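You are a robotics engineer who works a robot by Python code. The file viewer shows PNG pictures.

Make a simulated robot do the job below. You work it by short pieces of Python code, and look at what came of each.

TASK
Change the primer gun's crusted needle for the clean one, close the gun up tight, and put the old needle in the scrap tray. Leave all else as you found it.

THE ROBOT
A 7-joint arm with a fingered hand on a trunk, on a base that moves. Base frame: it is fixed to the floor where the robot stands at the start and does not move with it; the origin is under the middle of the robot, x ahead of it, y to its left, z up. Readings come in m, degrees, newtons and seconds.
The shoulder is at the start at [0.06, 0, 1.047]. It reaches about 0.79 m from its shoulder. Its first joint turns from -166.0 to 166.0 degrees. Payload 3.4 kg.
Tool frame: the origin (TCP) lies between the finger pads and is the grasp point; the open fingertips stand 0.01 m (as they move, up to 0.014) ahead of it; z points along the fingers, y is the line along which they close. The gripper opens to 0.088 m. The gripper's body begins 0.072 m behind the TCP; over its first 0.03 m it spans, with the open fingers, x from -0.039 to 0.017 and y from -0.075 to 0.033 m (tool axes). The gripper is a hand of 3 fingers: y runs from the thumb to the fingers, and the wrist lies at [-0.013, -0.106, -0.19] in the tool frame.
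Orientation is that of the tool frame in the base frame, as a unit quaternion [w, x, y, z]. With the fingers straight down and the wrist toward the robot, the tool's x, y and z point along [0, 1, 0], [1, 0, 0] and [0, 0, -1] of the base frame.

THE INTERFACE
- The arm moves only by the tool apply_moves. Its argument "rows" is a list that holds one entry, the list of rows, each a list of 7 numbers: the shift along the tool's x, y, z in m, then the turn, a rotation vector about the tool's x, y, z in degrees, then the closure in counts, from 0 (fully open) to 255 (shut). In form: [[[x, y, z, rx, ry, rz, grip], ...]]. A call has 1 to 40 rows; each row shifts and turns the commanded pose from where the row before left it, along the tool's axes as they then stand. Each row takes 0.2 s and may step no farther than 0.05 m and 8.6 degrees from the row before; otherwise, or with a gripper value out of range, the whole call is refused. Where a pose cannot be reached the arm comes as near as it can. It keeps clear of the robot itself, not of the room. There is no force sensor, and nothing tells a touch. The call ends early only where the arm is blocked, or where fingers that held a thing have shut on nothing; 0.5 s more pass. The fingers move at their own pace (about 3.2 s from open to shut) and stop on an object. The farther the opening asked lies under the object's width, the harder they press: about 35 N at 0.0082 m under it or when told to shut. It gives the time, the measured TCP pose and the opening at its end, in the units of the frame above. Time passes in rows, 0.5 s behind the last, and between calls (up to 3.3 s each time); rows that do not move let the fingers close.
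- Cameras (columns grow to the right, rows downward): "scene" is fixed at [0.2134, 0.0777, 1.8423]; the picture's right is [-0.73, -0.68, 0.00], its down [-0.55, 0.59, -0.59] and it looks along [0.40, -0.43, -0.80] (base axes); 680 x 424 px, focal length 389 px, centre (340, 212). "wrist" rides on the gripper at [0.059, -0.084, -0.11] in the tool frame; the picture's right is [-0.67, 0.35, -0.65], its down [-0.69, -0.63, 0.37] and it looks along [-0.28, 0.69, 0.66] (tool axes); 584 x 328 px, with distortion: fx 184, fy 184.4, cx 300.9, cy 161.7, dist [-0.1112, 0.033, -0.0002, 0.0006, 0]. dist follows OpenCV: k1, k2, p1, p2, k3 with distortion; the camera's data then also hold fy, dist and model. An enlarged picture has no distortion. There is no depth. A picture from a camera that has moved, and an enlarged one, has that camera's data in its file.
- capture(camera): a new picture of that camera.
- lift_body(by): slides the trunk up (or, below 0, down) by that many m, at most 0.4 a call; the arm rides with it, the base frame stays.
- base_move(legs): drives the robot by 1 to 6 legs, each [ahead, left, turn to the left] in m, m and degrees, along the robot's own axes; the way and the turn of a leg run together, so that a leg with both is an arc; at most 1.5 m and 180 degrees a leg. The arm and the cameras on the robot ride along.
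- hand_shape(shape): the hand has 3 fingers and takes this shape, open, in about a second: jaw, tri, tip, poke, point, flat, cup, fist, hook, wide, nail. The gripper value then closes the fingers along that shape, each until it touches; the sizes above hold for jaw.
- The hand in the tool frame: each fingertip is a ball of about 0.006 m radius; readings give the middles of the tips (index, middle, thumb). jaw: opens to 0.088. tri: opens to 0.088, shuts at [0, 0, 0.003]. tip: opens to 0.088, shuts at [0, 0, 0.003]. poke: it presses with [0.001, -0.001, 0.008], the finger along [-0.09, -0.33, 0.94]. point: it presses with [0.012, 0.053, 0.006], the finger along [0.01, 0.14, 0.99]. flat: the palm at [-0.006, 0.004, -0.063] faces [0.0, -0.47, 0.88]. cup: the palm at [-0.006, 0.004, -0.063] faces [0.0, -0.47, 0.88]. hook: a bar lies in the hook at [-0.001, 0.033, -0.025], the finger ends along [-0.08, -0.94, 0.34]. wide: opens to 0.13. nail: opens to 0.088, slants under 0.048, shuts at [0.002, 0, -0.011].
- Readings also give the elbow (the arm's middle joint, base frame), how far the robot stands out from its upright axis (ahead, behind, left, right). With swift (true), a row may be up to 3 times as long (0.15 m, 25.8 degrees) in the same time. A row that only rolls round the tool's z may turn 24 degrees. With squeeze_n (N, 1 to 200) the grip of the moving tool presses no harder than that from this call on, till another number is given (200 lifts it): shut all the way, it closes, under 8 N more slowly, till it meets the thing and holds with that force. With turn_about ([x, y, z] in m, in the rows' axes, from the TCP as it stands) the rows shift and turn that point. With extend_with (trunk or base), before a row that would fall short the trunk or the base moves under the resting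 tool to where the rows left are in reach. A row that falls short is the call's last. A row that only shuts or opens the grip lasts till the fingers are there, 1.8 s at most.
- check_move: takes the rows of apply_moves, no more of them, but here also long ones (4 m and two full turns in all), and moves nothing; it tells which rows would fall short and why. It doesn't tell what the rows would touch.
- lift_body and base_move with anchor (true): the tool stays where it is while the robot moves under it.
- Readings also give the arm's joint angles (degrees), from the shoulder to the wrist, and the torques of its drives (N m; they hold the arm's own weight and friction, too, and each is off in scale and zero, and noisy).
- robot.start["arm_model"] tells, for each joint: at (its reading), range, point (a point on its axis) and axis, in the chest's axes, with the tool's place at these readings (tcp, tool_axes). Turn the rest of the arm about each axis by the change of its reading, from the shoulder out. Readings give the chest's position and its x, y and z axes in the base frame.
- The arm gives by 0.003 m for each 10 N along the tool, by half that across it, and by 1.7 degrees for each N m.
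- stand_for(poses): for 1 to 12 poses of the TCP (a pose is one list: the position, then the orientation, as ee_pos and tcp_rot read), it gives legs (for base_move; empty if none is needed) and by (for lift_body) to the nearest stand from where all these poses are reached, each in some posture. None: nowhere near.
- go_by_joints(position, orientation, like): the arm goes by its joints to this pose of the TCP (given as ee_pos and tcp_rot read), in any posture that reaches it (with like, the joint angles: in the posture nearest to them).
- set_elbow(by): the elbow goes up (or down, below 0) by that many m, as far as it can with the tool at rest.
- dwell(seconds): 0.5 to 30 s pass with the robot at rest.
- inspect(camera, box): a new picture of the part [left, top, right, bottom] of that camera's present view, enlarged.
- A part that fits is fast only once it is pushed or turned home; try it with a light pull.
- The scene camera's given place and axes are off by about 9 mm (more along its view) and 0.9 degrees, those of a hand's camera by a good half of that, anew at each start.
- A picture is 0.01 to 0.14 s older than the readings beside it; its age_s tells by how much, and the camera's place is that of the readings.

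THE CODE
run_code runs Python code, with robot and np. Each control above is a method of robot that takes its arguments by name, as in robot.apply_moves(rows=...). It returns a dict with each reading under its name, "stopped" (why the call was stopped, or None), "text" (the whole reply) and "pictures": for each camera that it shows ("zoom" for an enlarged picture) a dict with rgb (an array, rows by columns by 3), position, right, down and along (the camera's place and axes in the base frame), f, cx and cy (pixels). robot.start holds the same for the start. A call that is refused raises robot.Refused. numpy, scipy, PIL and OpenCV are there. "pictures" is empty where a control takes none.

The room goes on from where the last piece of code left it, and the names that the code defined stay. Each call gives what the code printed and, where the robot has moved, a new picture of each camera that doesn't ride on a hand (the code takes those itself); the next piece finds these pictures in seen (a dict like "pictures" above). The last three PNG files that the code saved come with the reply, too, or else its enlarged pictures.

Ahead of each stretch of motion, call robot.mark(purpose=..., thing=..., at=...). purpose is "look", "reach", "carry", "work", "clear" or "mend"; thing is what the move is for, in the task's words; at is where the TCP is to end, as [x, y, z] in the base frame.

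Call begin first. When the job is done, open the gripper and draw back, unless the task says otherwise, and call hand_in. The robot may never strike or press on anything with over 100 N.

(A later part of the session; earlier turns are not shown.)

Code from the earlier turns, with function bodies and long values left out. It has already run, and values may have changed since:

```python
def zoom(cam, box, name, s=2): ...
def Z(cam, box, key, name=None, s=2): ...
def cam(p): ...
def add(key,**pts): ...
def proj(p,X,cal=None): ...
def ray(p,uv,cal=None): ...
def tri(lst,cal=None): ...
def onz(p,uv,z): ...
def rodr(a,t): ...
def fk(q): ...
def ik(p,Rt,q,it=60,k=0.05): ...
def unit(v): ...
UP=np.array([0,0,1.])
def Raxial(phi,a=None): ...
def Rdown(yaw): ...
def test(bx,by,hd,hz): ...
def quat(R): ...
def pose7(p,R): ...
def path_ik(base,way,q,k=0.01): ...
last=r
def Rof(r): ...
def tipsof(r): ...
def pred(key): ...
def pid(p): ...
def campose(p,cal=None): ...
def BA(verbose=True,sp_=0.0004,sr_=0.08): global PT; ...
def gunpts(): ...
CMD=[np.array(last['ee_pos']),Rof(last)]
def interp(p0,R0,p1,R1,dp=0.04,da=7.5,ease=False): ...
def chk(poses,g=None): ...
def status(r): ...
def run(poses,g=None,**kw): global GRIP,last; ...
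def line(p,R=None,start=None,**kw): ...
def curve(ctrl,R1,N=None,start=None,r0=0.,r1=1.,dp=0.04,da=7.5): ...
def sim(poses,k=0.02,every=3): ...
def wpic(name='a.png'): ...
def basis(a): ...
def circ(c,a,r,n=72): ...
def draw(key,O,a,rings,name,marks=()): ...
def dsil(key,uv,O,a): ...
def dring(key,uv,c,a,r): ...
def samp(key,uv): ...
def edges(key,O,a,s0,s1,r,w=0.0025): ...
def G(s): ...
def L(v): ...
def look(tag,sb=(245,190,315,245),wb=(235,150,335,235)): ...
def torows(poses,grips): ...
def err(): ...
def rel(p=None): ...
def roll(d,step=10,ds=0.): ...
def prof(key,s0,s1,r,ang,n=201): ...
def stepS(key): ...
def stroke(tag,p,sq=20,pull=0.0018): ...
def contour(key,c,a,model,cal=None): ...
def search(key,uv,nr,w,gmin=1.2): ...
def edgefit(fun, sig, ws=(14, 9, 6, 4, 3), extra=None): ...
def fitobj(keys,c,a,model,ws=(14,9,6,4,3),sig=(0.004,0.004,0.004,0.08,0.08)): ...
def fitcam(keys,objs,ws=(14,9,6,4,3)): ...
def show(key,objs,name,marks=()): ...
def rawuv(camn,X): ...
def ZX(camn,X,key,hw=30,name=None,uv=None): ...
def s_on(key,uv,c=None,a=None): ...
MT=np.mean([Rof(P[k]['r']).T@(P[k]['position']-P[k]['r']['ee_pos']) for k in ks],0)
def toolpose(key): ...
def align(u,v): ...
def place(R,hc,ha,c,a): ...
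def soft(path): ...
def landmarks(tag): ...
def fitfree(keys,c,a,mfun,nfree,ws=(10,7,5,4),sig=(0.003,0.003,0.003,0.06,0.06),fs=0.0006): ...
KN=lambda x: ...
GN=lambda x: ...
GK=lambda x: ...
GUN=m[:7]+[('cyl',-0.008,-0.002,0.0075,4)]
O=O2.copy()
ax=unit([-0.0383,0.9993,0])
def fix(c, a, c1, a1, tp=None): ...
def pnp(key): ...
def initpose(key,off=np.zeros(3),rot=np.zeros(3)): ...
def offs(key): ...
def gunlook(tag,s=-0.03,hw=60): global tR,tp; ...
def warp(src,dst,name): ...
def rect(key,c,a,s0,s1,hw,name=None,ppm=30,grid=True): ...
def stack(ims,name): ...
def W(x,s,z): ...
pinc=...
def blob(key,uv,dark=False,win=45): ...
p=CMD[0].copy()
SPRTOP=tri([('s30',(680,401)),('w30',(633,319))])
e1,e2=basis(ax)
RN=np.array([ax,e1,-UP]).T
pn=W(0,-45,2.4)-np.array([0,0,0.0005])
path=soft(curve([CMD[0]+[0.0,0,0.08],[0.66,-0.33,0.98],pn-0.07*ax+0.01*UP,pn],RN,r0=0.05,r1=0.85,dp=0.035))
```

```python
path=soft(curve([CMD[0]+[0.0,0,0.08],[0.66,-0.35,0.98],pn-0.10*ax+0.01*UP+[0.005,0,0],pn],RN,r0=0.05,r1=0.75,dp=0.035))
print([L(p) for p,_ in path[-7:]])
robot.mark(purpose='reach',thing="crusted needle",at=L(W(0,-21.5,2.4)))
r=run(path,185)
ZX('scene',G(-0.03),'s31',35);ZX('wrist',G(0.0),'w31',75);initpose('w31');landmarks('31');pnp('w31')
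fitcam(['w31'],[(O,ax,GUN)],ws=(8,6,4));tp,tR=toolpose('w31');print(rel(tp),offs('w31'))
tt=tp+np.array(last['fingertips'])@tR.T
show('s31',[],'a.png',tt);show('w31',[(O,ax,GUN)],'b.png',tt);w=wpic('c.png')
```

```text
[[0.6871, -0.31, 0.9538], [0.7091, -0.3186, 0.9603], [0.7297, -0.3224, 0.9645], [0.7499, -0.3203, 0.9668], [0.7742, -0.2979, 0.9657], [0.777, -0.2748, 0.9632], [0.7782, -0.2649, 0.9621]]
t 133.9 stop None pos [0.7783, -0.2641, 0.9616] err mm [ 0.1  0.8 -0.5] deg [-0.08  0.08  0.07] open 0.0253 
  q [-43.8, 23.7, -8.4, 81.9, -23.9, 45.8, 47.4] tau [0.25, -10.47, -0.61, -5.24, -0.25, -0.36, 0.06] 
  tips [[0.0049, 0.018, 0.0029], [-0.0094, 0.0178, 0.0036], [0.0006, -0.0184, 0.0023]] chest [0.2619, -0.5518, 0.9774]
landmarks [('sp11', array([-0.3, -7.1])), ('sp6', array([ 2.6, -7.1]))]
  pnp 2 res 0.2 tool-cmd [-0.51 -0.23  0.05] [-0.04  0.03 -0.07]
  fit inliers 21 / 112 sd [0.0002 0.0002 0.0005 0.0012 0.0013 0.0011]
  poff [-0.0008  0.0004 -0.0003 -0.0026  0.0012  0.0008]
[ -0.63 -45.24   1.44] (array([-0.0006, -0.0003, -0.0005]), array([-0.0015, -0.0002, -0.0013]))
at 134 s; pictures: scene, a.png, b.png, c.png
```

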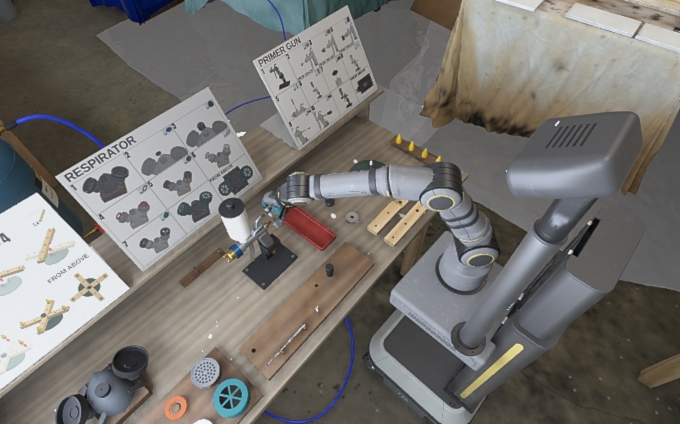

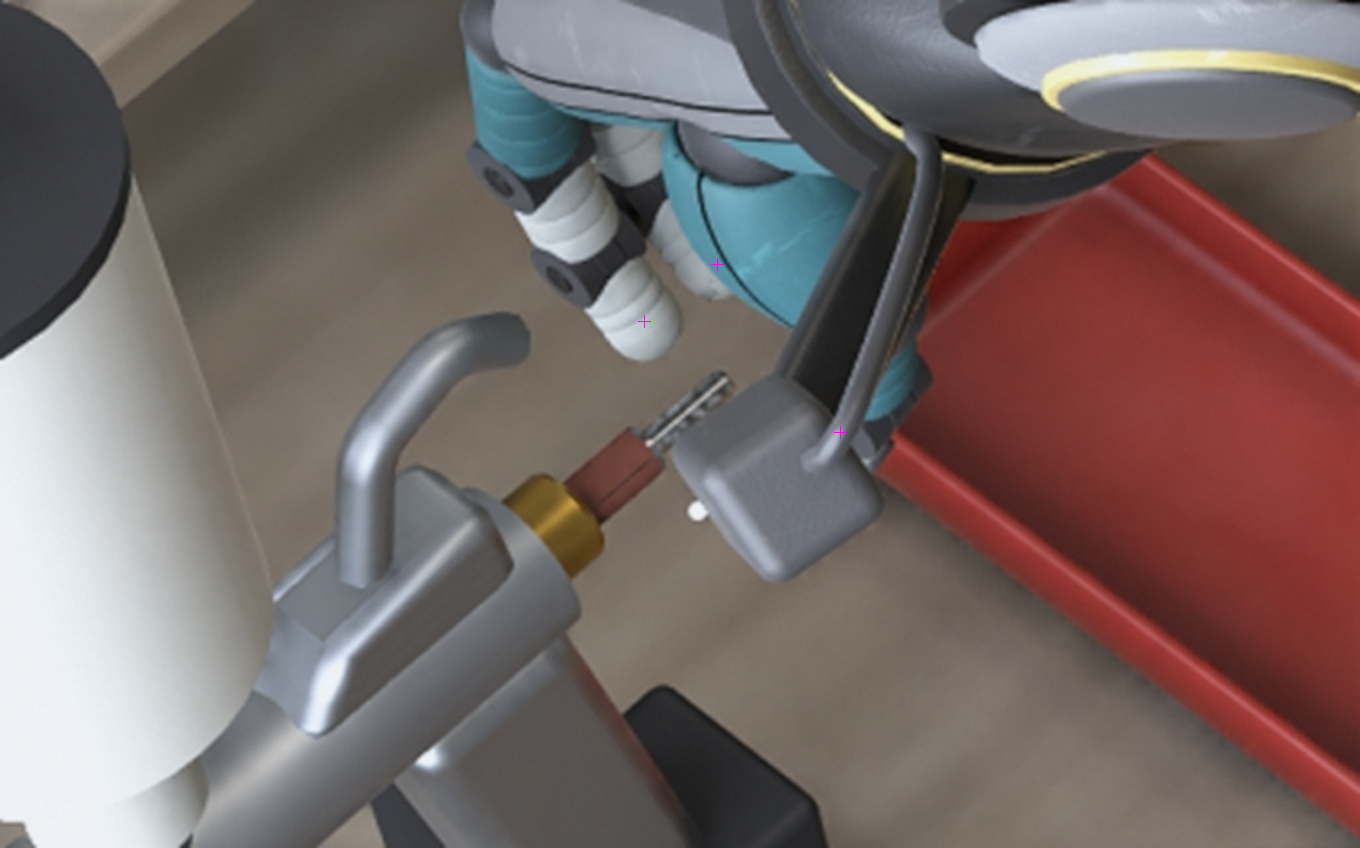

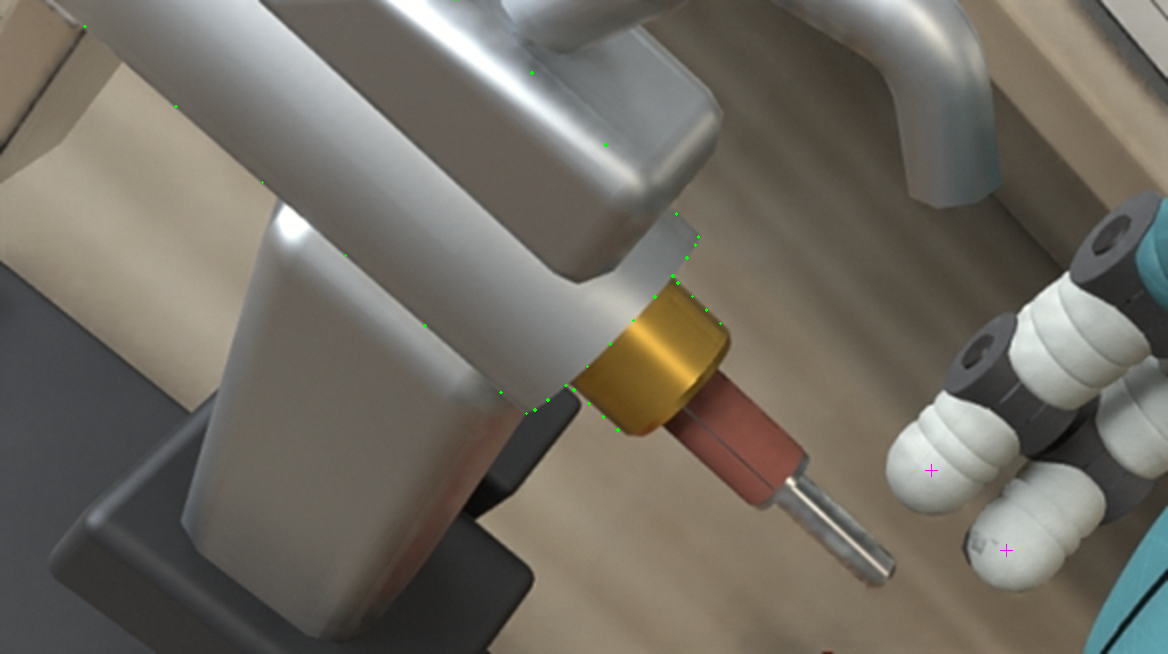

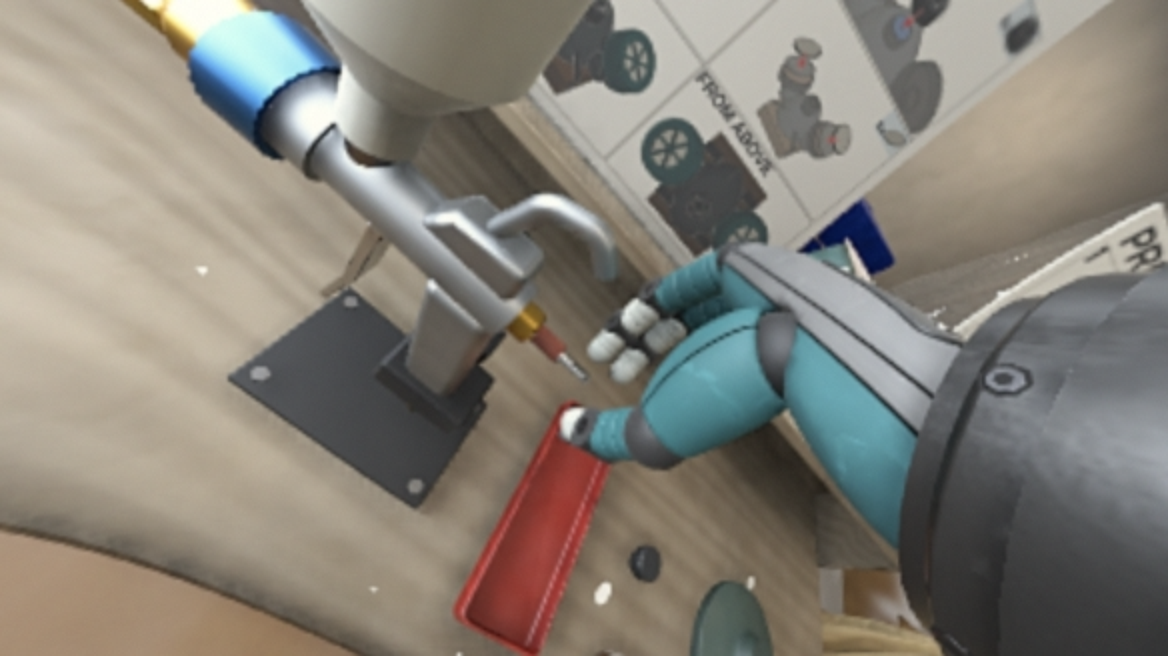

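```python
OFF=offs('w31')
robot.mark(purpose='reach',thing="crusted needle",at=L(W(0,-21.5,2.4)))
path=line(CMD[0]+W(0.1,-21.3,2.5)-tp,dp=0.008);path+=[path[-1]]*2
r=run(path,[185]*(len(path)-1)+[255],squeeze_n=8)
def nlook(tag,s=0.0,hw=75,objs=()):
    global tp,tR
    ZX('scene',G(s-0.02),'s'+tag,40);ZX('wrist',G(s),'w'+tag,hw);initpose('w'+tag,*OFF);landmarks(tag)
    fitcam(['w'+tag],[(O,ax,GUN)],ws=(10,8,6,4));tp,tR=toolpose('w'+tag);print('tool',rel(tp),offs('w'+tag))
    show('s'+tag,[],'a.png');show('w'+tag,[(O,ax,GUN)],'b.png')
nlook('32',-0.01)
```

```text
t 136.6 stop None pos [0.7778, -0.2399, 0.9632] err mm [-0.2  1.   0. ] deg [0.16 0.   0.07] open 0.0044 
  q [-45.6, 27.2, -7.9, 76.7, -24.2, 48.4, 49.1] tau [0.5, -10.78, -0.49, -5.57, -0.13, -0.24, 0.0] 
  tips [[0.0057, 0.0078, 0.0025], [-0.0085, 0.0064, 0.0043], [0.0011, -0.0078, 0.0016]] chest [0.2619, -0.5517, 0.9774]
landmarks [('sp1', array([18.1, 11.9])), ('sp11', array([5.9, 8.2])), ('sp6', array([7.5, 7.2]))]
  fit inliers 23 / 112 sd [0.0001 0.0001 0.0003 0.0006 0.0008 0.0004]
  poff [-0.0009  0.0007 -0.0002 -0.0001 -0.0001  0.0015]
tool [ -0.05 -20.32   2.36] (array([-0.0008,  0.0007, -0.0006]), array([ 0.0004, -0.002 ,  0.0001]))
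at 137 s; pictures: scene, a.png, b.png
```

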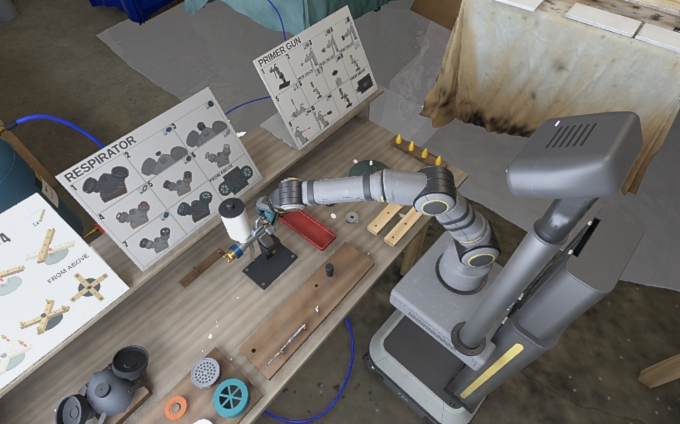

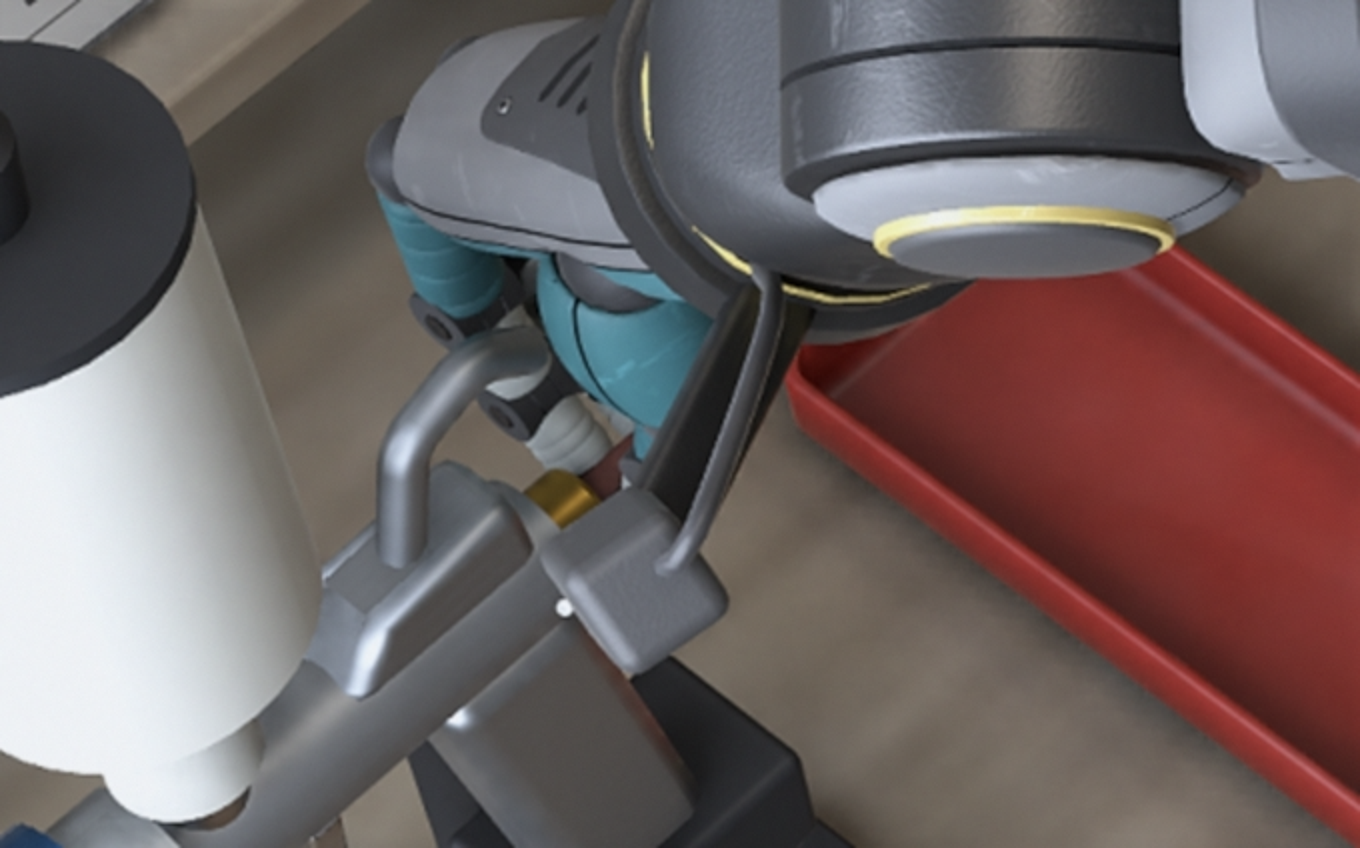

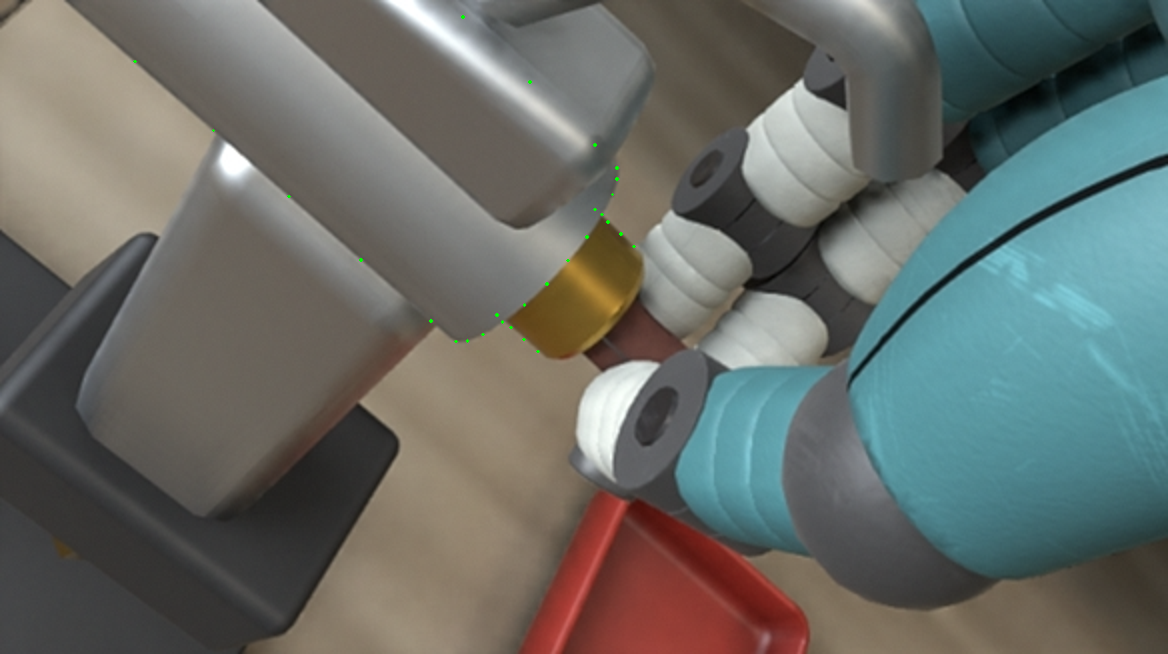

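```python
NCMD=(CMD[0].copy(),CMD[1].copy());p=CMD[0].copy()
robot.mark(purpose='work',thing="crusted needle",at=L(p-0.128*ax))
r=run([(p-d*ax,CMD[1]) for d in(0.002,0.005,0.009,0.014,0.02)])
OFF=offs('w32');nlook('33',-0.015)
```

```text
t 138.3 stop None pos [0.779, -0.2605, 0.9638] err mm [0.2 0.4 0.6] deg [0.16 0.   0.07] open 0.0039 
  q [-44.0, 24.1, -8.2, 81.0, -23.9, 46.2, 47.5] tau [0.86, -9.85, -0.64, -5.35, -0.19, -0.36, 0.0] 
  tips [[0.0045, 0.0081, 0.0031], [-0.0085, 0.0064, 0.0043], [0.0011, -0.0078, 0.0016]] chest [0.2619, -0.5518, 0.9774]
landmarks [('sp11', array([-5.1, -2.6])), ('sp6', array([-4.1, -5.5]))]
  fit inliers 23 / 112 sd [0.0002 0.0002 0.0005 0.0012 0.0013 0.001 ]
  poff [-0.0006 -0.0001  0.0002 -0.0008  0.0003  0.0011]
tool [ -0.24 -41.     2.96] (array([-0.001,  0.   , -0.   ]), array([ 0.0005, -0.0019,  0.0005]))
at 138 s; pictures: scene, a.png, b.png
```

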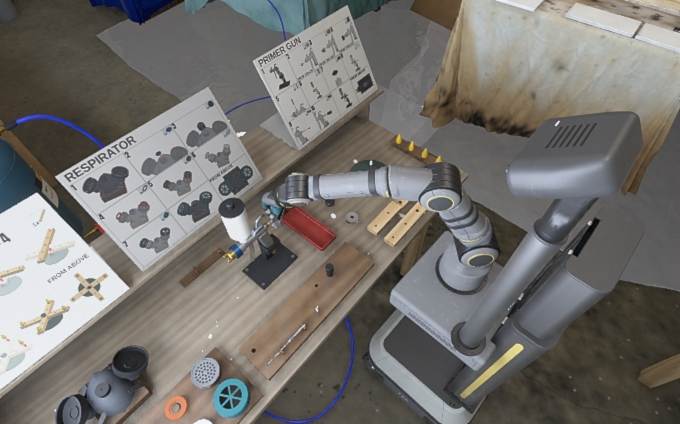

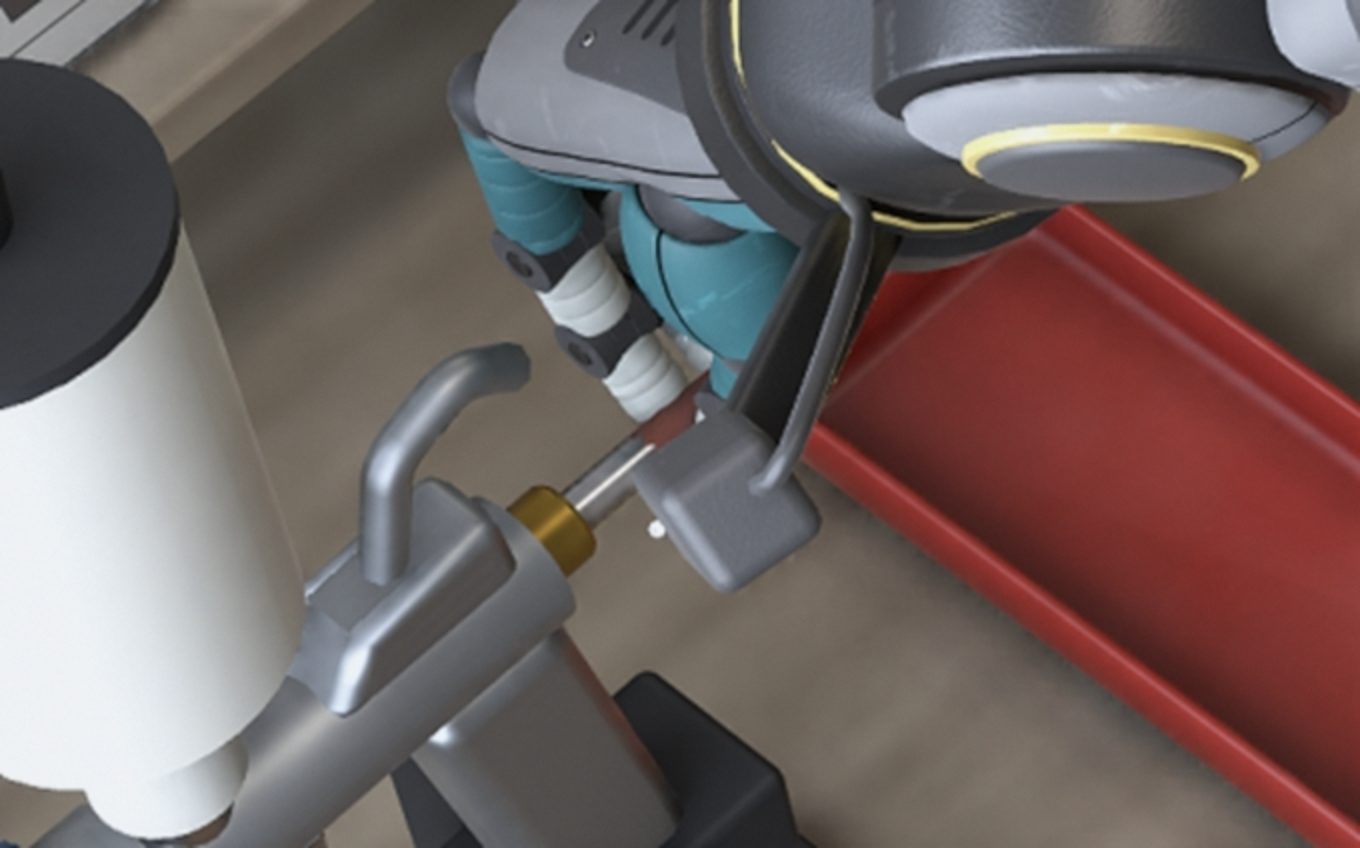

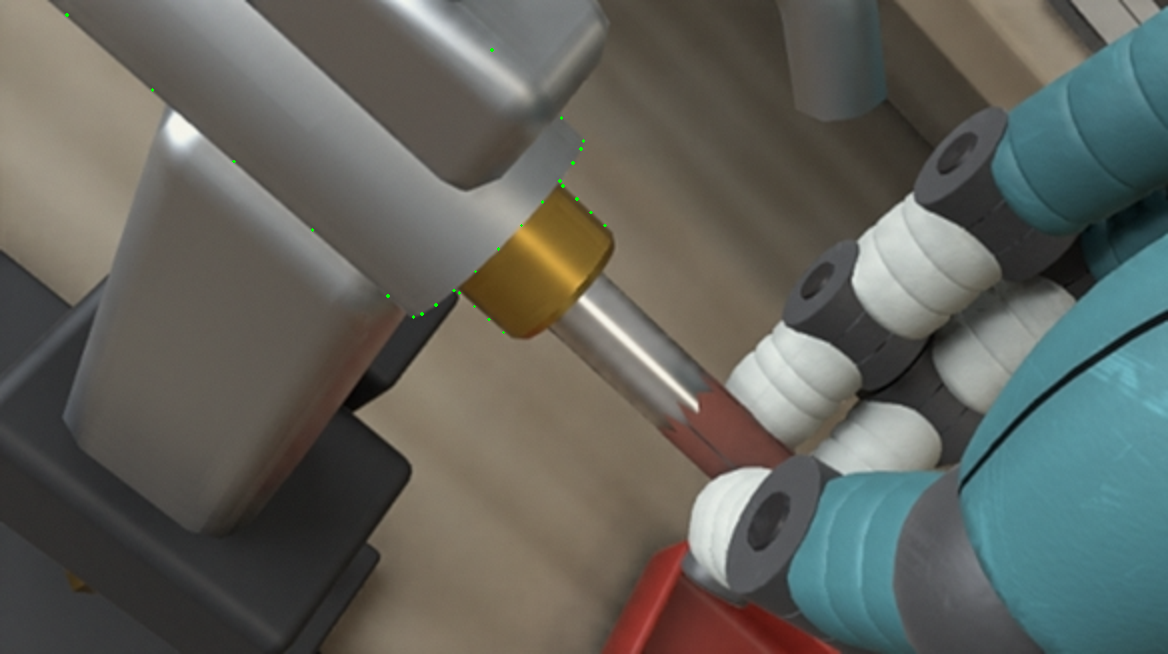

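```python
r=run([(p-d*ax,CMD[1]) for d in(0.026,0.036,0.048,0.06,0.072,0.084,0.096,0.108,0.118,0.125,0.128)])
nlook('34',-0.03)
ZX('wrist',G(-0.08),'w34n',130,'c.png');ZX('scene',G(-0.07),'s34n',45,'a.png');
```

```text
t 140.9 stop None pos [0.7823, -0.3695, 0.9629] err mm [-0.6 -0.7 -0.3] deg [0.16 0.   0.07] open 0.0039 
  q [-33.5, 12.3, -9.7, 97.3, -18.8, 37.3, 34.1] tau [0.6, -7.98, -0.43, -5.63, -0.12, -0.37, 0.03] 
  tips [[0.0045, 0.0081, 0.0031], [-0.0098, 0.0067, 0.0035], [0.0011, -0.0078, 0.0016]] chest [0.2619, -0.552, 0.9774]
landmarks [('sp11', array([-4.8, -4.3])), ('sp6', array([ 0.4, -7.6])), ('sp7', array([-1.7, -5.7])), ('sp8', array([-2.5, -4.9]))]
  fit inliers 17 / 124 sd [0.0003 0.0005 0.0003 0.0013 0.001  0.0014]
  poff [-0.0007 -0.0004 -0.0002 -0.0008  0.0019 -0.001 ]
tool [  -0.3  -148.65    3.03] (array([-0.001 ,  0.0004,  0.0001]), array([-0.0002, -0.0015,  0.0004]))
at 141 s; pictures: scene, b.png, c.png, a.png
```

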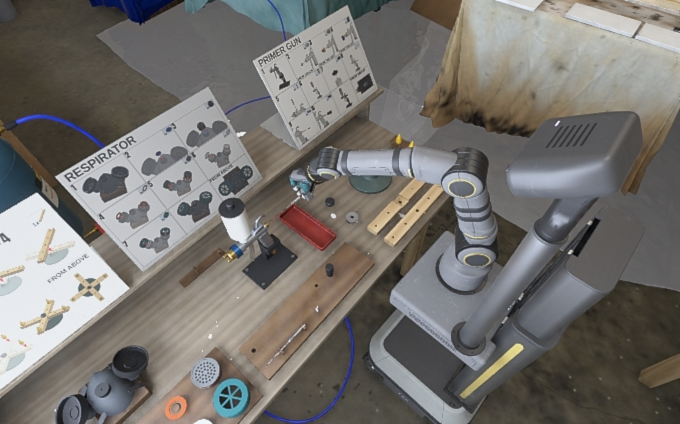

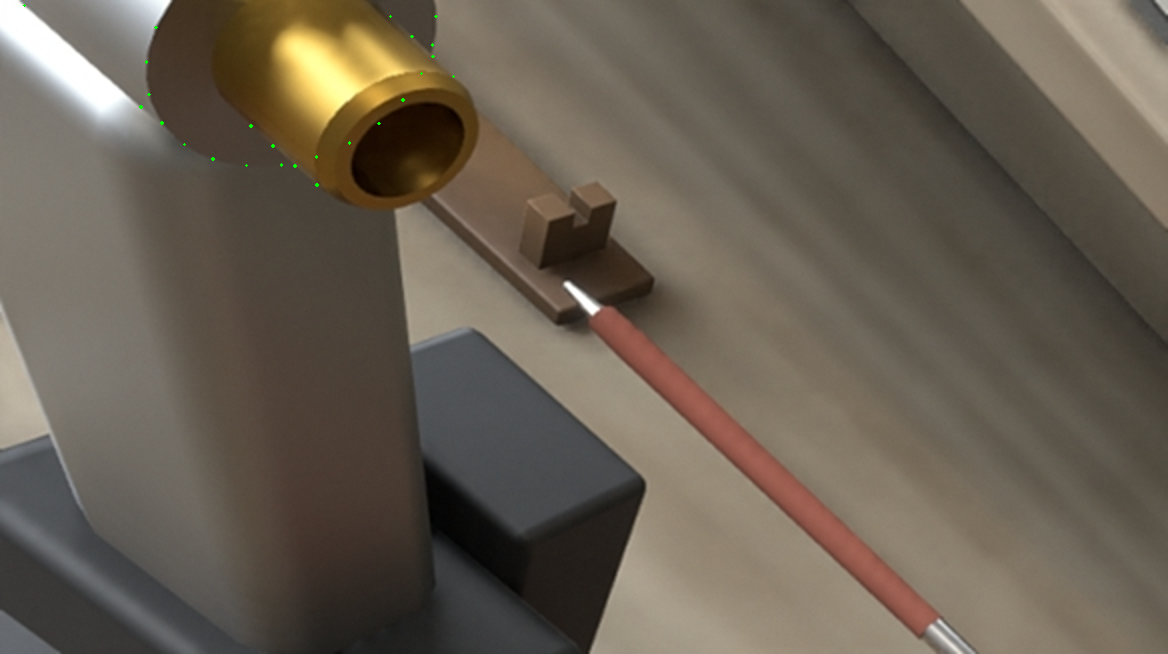

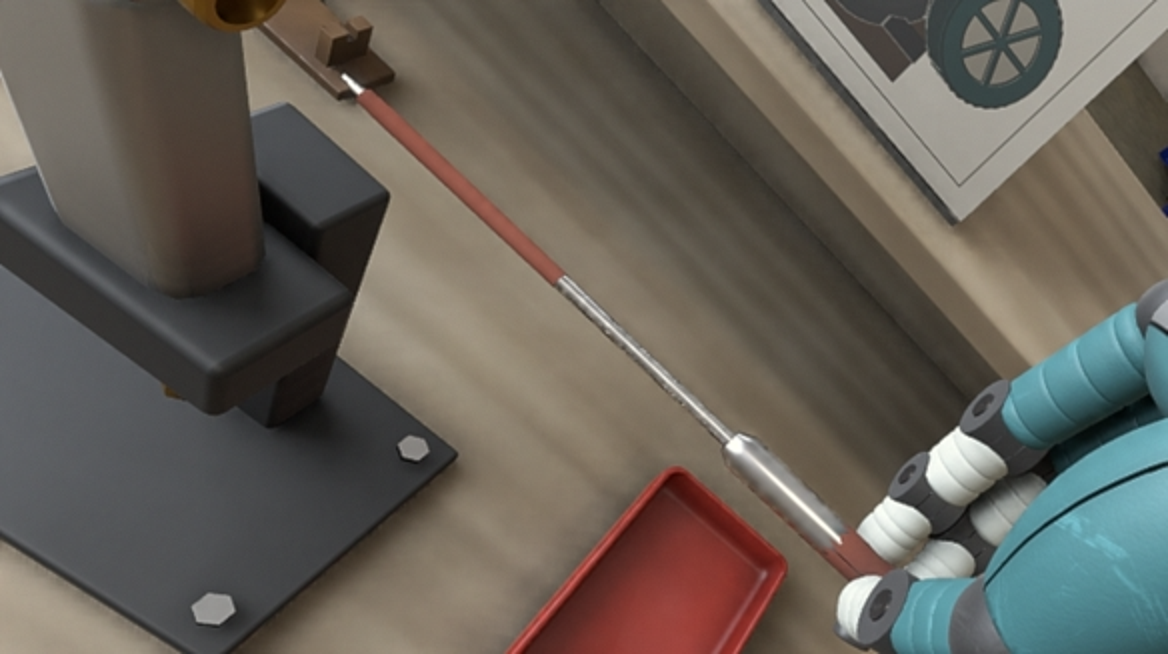

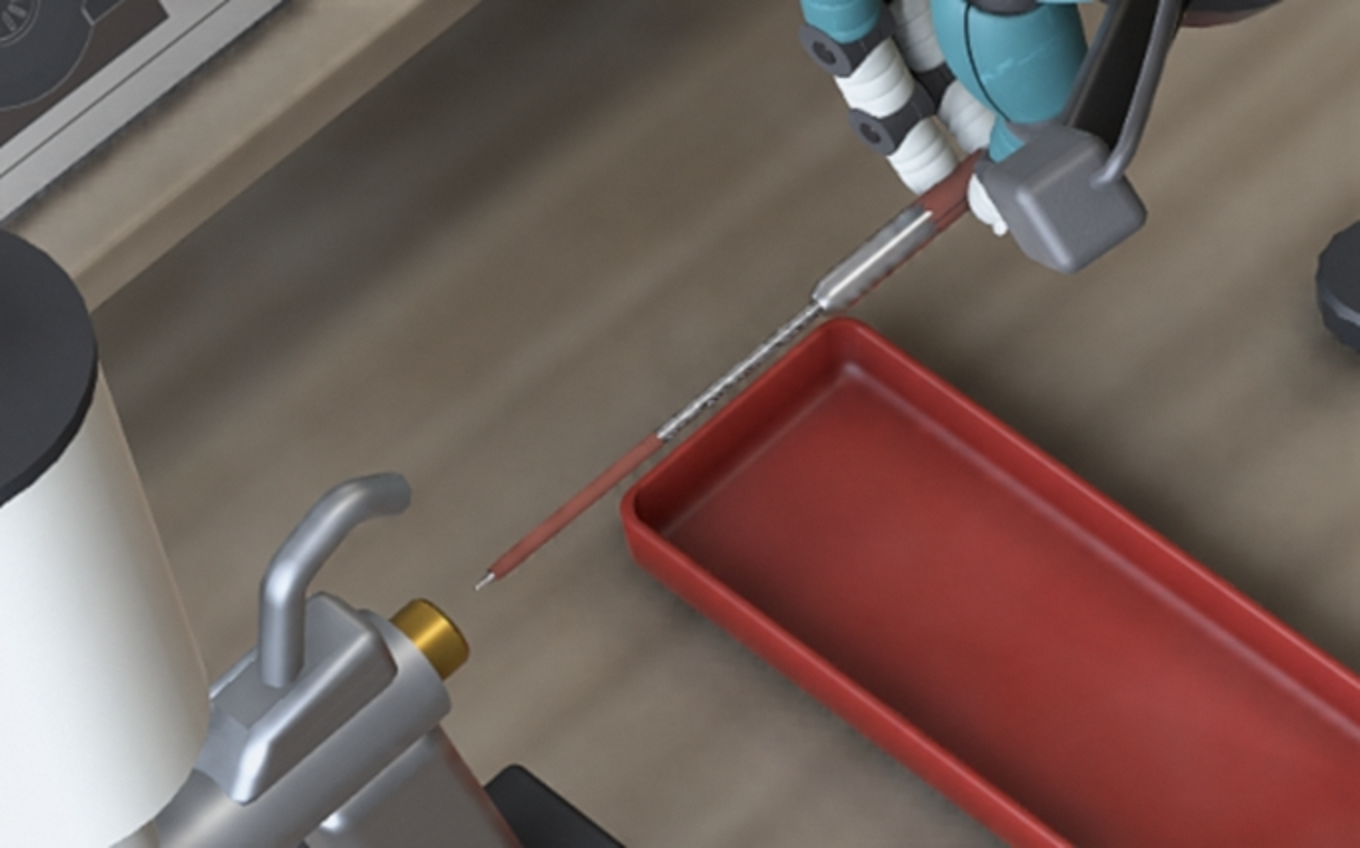

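```python
add('w34n',bolt1=(213,608),bolt4=(413,447))
ZX('wrist',G(0.0),'w34g',60);fitcam(['w34g','w34'],[(O,ax,GUN)],ws=(6,4))
_,_,BOSS=fitfree(['w34','w34g','w26z'],O,ax,lambda x:[('ring',-0.010+x[0],0.0052+x[1],-1),('ring',-0.009+x[2],0.0075,-1)],3,sig=(1e-5,)*5)
GUN=GUN[:8]+BOSS;fitcam(['w34g','w34'],[(O,ax,GUN)],ws=(6,4));tp,tR=toolpose('w34');print(rel(tp),offs('w34'))
tipX,e=tri([('w34',(566,283)),('s34n',(476,589))]);print('tip',rel(tipX),e)
X2,e=tri([('w34n',(562,281)),('s34n',(660,438))]);print('mid',rel(X2),e)
X3,e=tri([('w34n',(730,442)),('s34n',(821,304))]);print('shoulder',rel(X3),e)
print('tip in hand',tR.T@(tipX-tp))
show('w34g',[(O,ax,GUN)],'b.png')
ZX('scene',np.array([0.79,-0.38,0.77]),'s34t',50,'a.png');ZX('wrist',np.array([0.79,-0.38,0.77]),'w34t',110,'c.png');
```

```text
fit inliers 45 / 248 sd [0.0002 0.0003 0.0002 0.001  0.0008 0.0009]
  poff [-0.0009 -0.0006 -0.0001 -0.0017  0.0024 -0.0016]
  fit inliers 110 / 144 sd [0. 0. 0. 0. 0. 0. 0. 0.]
  free [0.0601 0.0744 0.0285]
  fit inliers 122 / 344 sd [0.0002 0.0002 0.0001 0.0008 0.0007 0.0008]
  poff [-0.0009 -0.0006 -0.0002 -0.0016  0.0025 -0.0015]
[  -0.29 -148.57    2.95] (array([-0.001 ,  0.0005, -0.    ]), array([-0.0013, -0.0013, -0.    ]))
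tip [  5.1  -21.57  -5.18] [np.float64(0.01), np.float64(0.01)]
mid [  2.54 -66.71  -2.56] [np.float64(0.14), np.float64(0.14)]
shoulder [  -1.02 -106.68    1.41] [np.float64(0.2), np.float64(0.2)]
tip in hand [0.127  0.0054 0.008 ]
at 141 s; pictures: b.png, a.png, c.png
```

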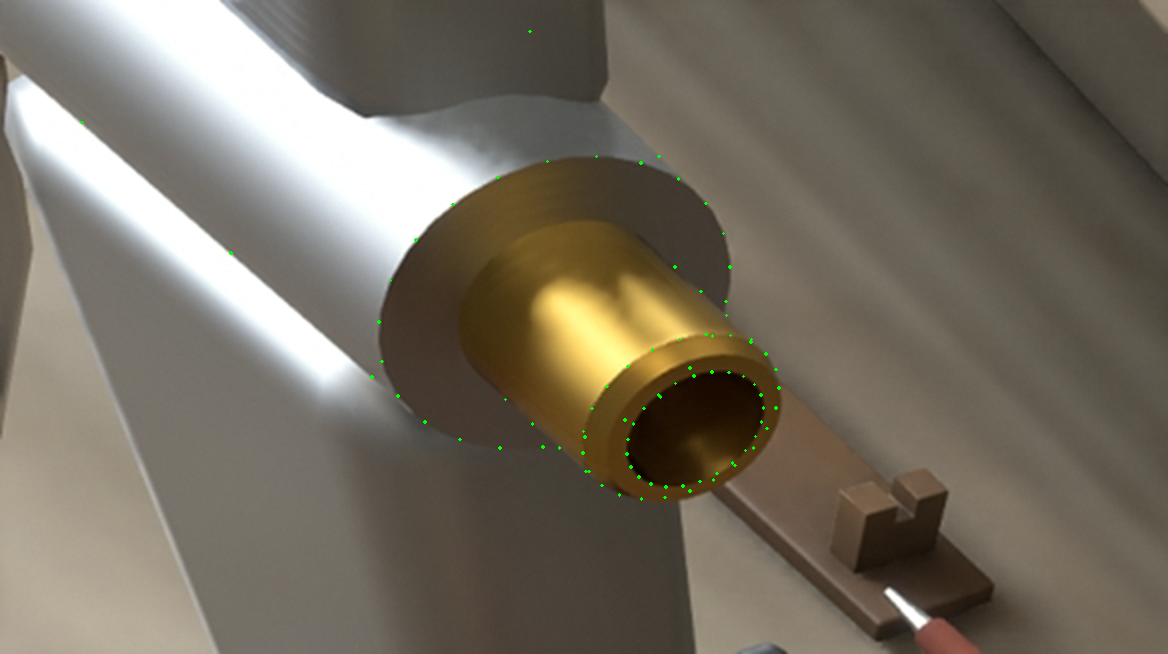

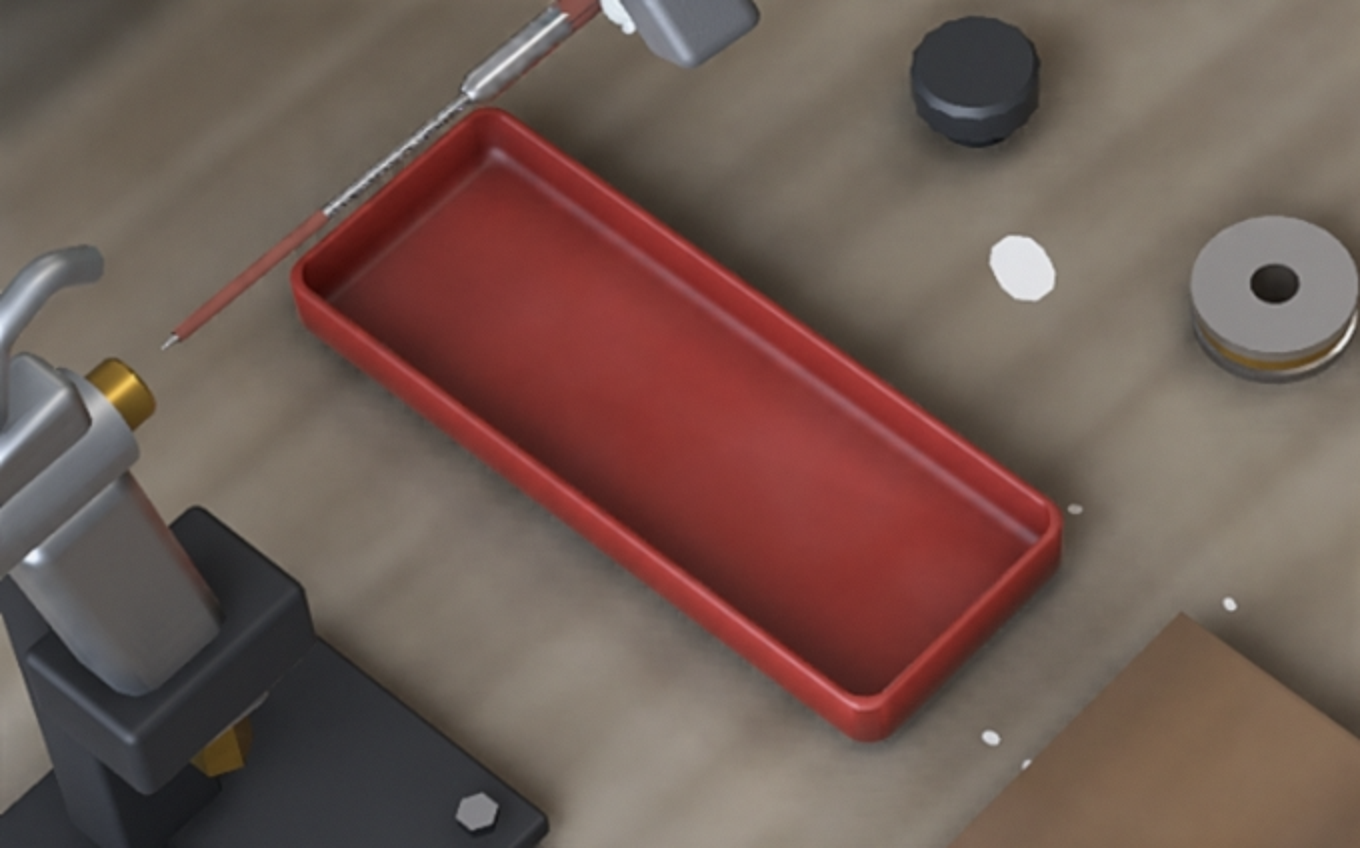

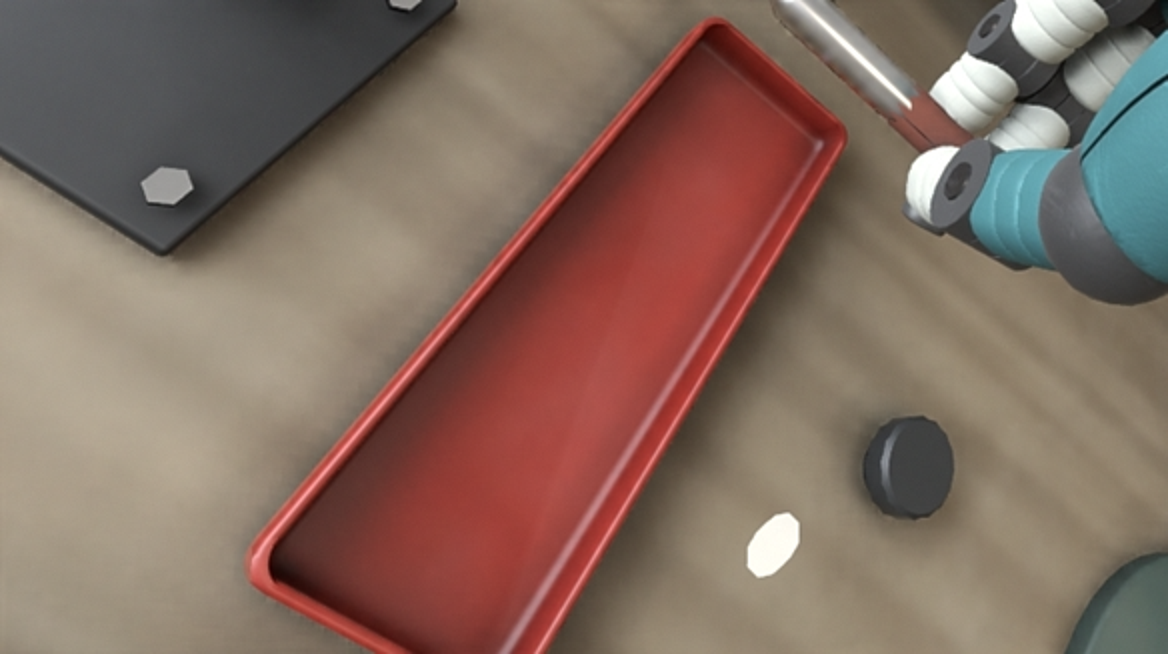

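```python
TA_,TB,TD=[tri([('s34t',a),('w34t',b)]) for a,b in(((303,272),(712,26)),((492,117),(838,138)),((866,697),(270,570)))];print(TA_,TB,TD)
zr=np.mean([t[0][2] for t in(TA_,TB,TD)]);TC=onz('s34t',(1049,515),zr);print(TC,'floor corner',tri([('s34t',(497,153)),('w34t',(820,144))]))
tc=(TA_[0]+TB[0]+TC+TD[0])/4;td=TA_[0]+TB[0]-TC-TD[0];td[2]=0;td=unit(td);tn=np.cross(UP,td);print(tc,td)
hn_c=np.array([0,0,0.003]);hn_a=unit(tR.T@(tipX-tp)-hn_c)
Rt=rodr(td,np.radians(14))@np.array([td,-tn,-UP]).T
gc=np.r_[tc[:2],0.7765]-0.052*td+0.009*tn
tp_,tR_=place(Rt,hn_c,hn_a,gc,unit(td-0.06*UP));print(tp_,'wrist',tp_+tR_@[-0.013,-0.106,-0.19],'cam',tp_+tR_@MT)
pre=tp_+0.02*UP
path=soft(curve([CMD[0]+[-0.03,-0.03,0],pre+[-0.005,-0.02,0.12],pre+0.05*UP,pre],tR_,r0=0.05,r1=0.75,dp=0.03,da=7));print(len(path));chk(path+[(tp_,tR_)]);sim(path,every=2)
for p_,R_ in path: print((p_+R_@(hn_c+0.127*hn_a)).round(3),end=' ')
```

```text
(array([ 0.8828, -0.3414,  0.7848]), [np.float64(1.24), np.float64(1.24)]) (array([ 0.8848, -0.4071,  0.7839]), [np.float64(0.64), np.float64(0.64)]) (array([ 0.6963, -0.3506,  0.7799]), [np.float64(0.62), np.float64(0.62)])
[ 0.6983 -0.4152  0.7829] floor corner (array([ 0.8846, -0.4063,  0.7708]), [np.float64(0.14), np.float64(0.14)])
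[ 0.7905 -0.3786  0.7829] [0.9989 0.0464 0.    ]
[ 0.7383 -0.3727  0.7794] wrist [ 0.7234 -0.3173  0.9897] cam [ 0.7944 -0.3138  0.9056]
16
every row is in reach
fingertips at the last pose, as now bent (base frame): [[0.743, -0.379, 0.775], [0.73, -0.378, 0.775], [0.738, -0.364, 0.78]]
0 [ 0.773 -0.378  0.961] [-35.  10. -11. 100. -22.  39.  42.] 0.0 el [ 0.39 -0.51  1.23] wr [ 0.67 -0.39  1.15] cam [ 0.69 -0.32  1.07]
2 [ 0.762 -0.385  0.953] [-39.  11. -13. 100. -27.  45.  59.] 0.0 el [ 0.39 -0.51  1.23] wr [ 0.66 -0.38  1.15] cam [ 0.7  -0.31  1.07]
4 [ 0.753 -0.388  0.94 ] [-42.  13. -15.  99. -29.  52.  74.] 0.0 el [ 0.4  -0.5   1.22] wr [ 0.67 -0.36  1.14] cam [ 0.72 -0.3   1.06]
6 [ 0.746 -0.388  0.923] [-44.  17. -16.  97. -27.  58.  86.] 0.0 el [ 0.41 -0.48  1.22] wr [ 0.67 -0.35  1.12] cam [ 0.73 -0.3   1.05]
8 [ 0.742 -0.386  0.903] [-45.  22. -18.  94. -23.  63.  97.] 0.0 el [ 0.42 -0.47  1.21] wr [ 0.69 -0.34  1.11] cam [ 0.75 -0.3   1.03]
10 [ 0.739 -0.382  0.88 ] [-46.  28. -20.  89. -17.  68. 106.] 0.0 el [ 0.44 -0.45  1.19] wr [ 0.7  -0.33  1.09] cam [ 0.77 -0.31  1.01]
12 [ 0.738 -0.378  0.856] [-46.  34. -23.  85.  -9.  72. 114.] 0.0 el [ 0.45 -0.44  1.17] wr [ 0.72 -0.32  1.07] cam [ 0.79 -0.32  0.98]
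14 [ 0.738 -0.373  0.808] [-48.  40. -24.  86.  -6.  66. 116.] 0.0 el [ 0.46 -0.42  1.16] wr [ 0.72 -0.32  1.02] cam [ 0.79 -0.31  0.93]
15 [ 0.738 -0.373  0.799] [-49.  42. -25.  86.  -5.  65. 115.] 0.0 el [ 0.46 -0.41  1.15] wr [ 0.72 -0.32  1.01] cam [ 0.79 -0.31  0.93]
[ 0.784 -0.252  0.954] [ 0.793 -0.258  0.952] [ 0.803 -0.264  0.949] [ 0.812 -0.272  0.944] [ 0.821 -0.281  0.937] [ 0.829 -0.289  0.93 ] [ 0.838 -0.299  0.92 ] [ 0.845 -0.31   0.91 ] [ 0.851 -0.321  0.899] [ 0.856 -0.332  0.887] [ 0.861 -0.345  0.873] [ 0.863 -0.357  0.859] [ 0.865 -0.37   0.845] [ 0.865 -0.368  0.818] [ 0.865 -0.367  0.798] [ 0.865 -0.366  0.789]
at 141 s; pictures: scene
```

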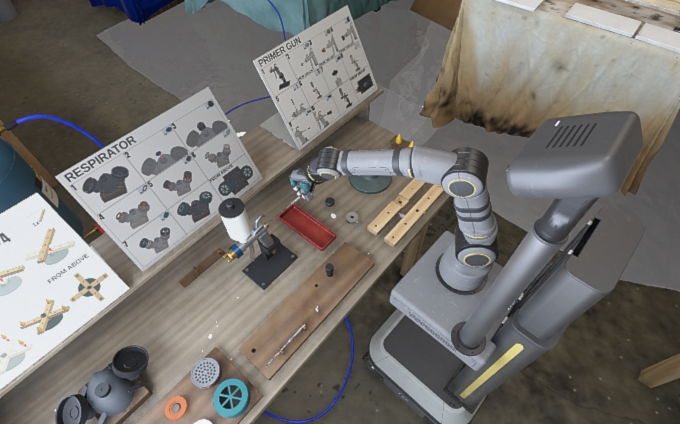

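```python
gc=np.r_[tc[:2],0.7738]-0.053*td+0.003*tn
tp_,tR_=place(Rt,hn_c,hn_a,gc,unit(td-0.06*UP));pre=tp_+0.012*UP
path=soft(curve([CMD[0]+[-0.03,-0.04,0],pre+[-0.005,-0.02,0.13],pre+0.06*UP,pre],tR_,r0=0.05,r1=0.75,dp=0.028,da=7))
robot.mark(purpose='carry',thing="crusted needle",at=L(tp_))
r=run(path)
ZX('scene',tc,'s35',50,'a.png');ZX('wrist',tc,'w35',150,'b.png');
```

```text
t 144.8 stop None pos [0.7374, -0.3793, 0.7895] err mm [-0.2 -0.5  0.8] deg [-0.18  0.01  0.24] open 0.0041 
  q [-43.6, 40.9, -19.1, 87.1, -9.3, 63.9, 118.0] tau [0.33, -10.85, -1.52, -4.23, -0.23, 0.08, 0.05] 
  tips [[0.0053, 0.0085, 0.0029], [-0.0098, 0.0067, 0.0035], [0.0011, -0.0078, 0.0016]] chest [0.262, -0.5518, 0.9779]
at 145 s; pictures: scene, a.png, b.png
```

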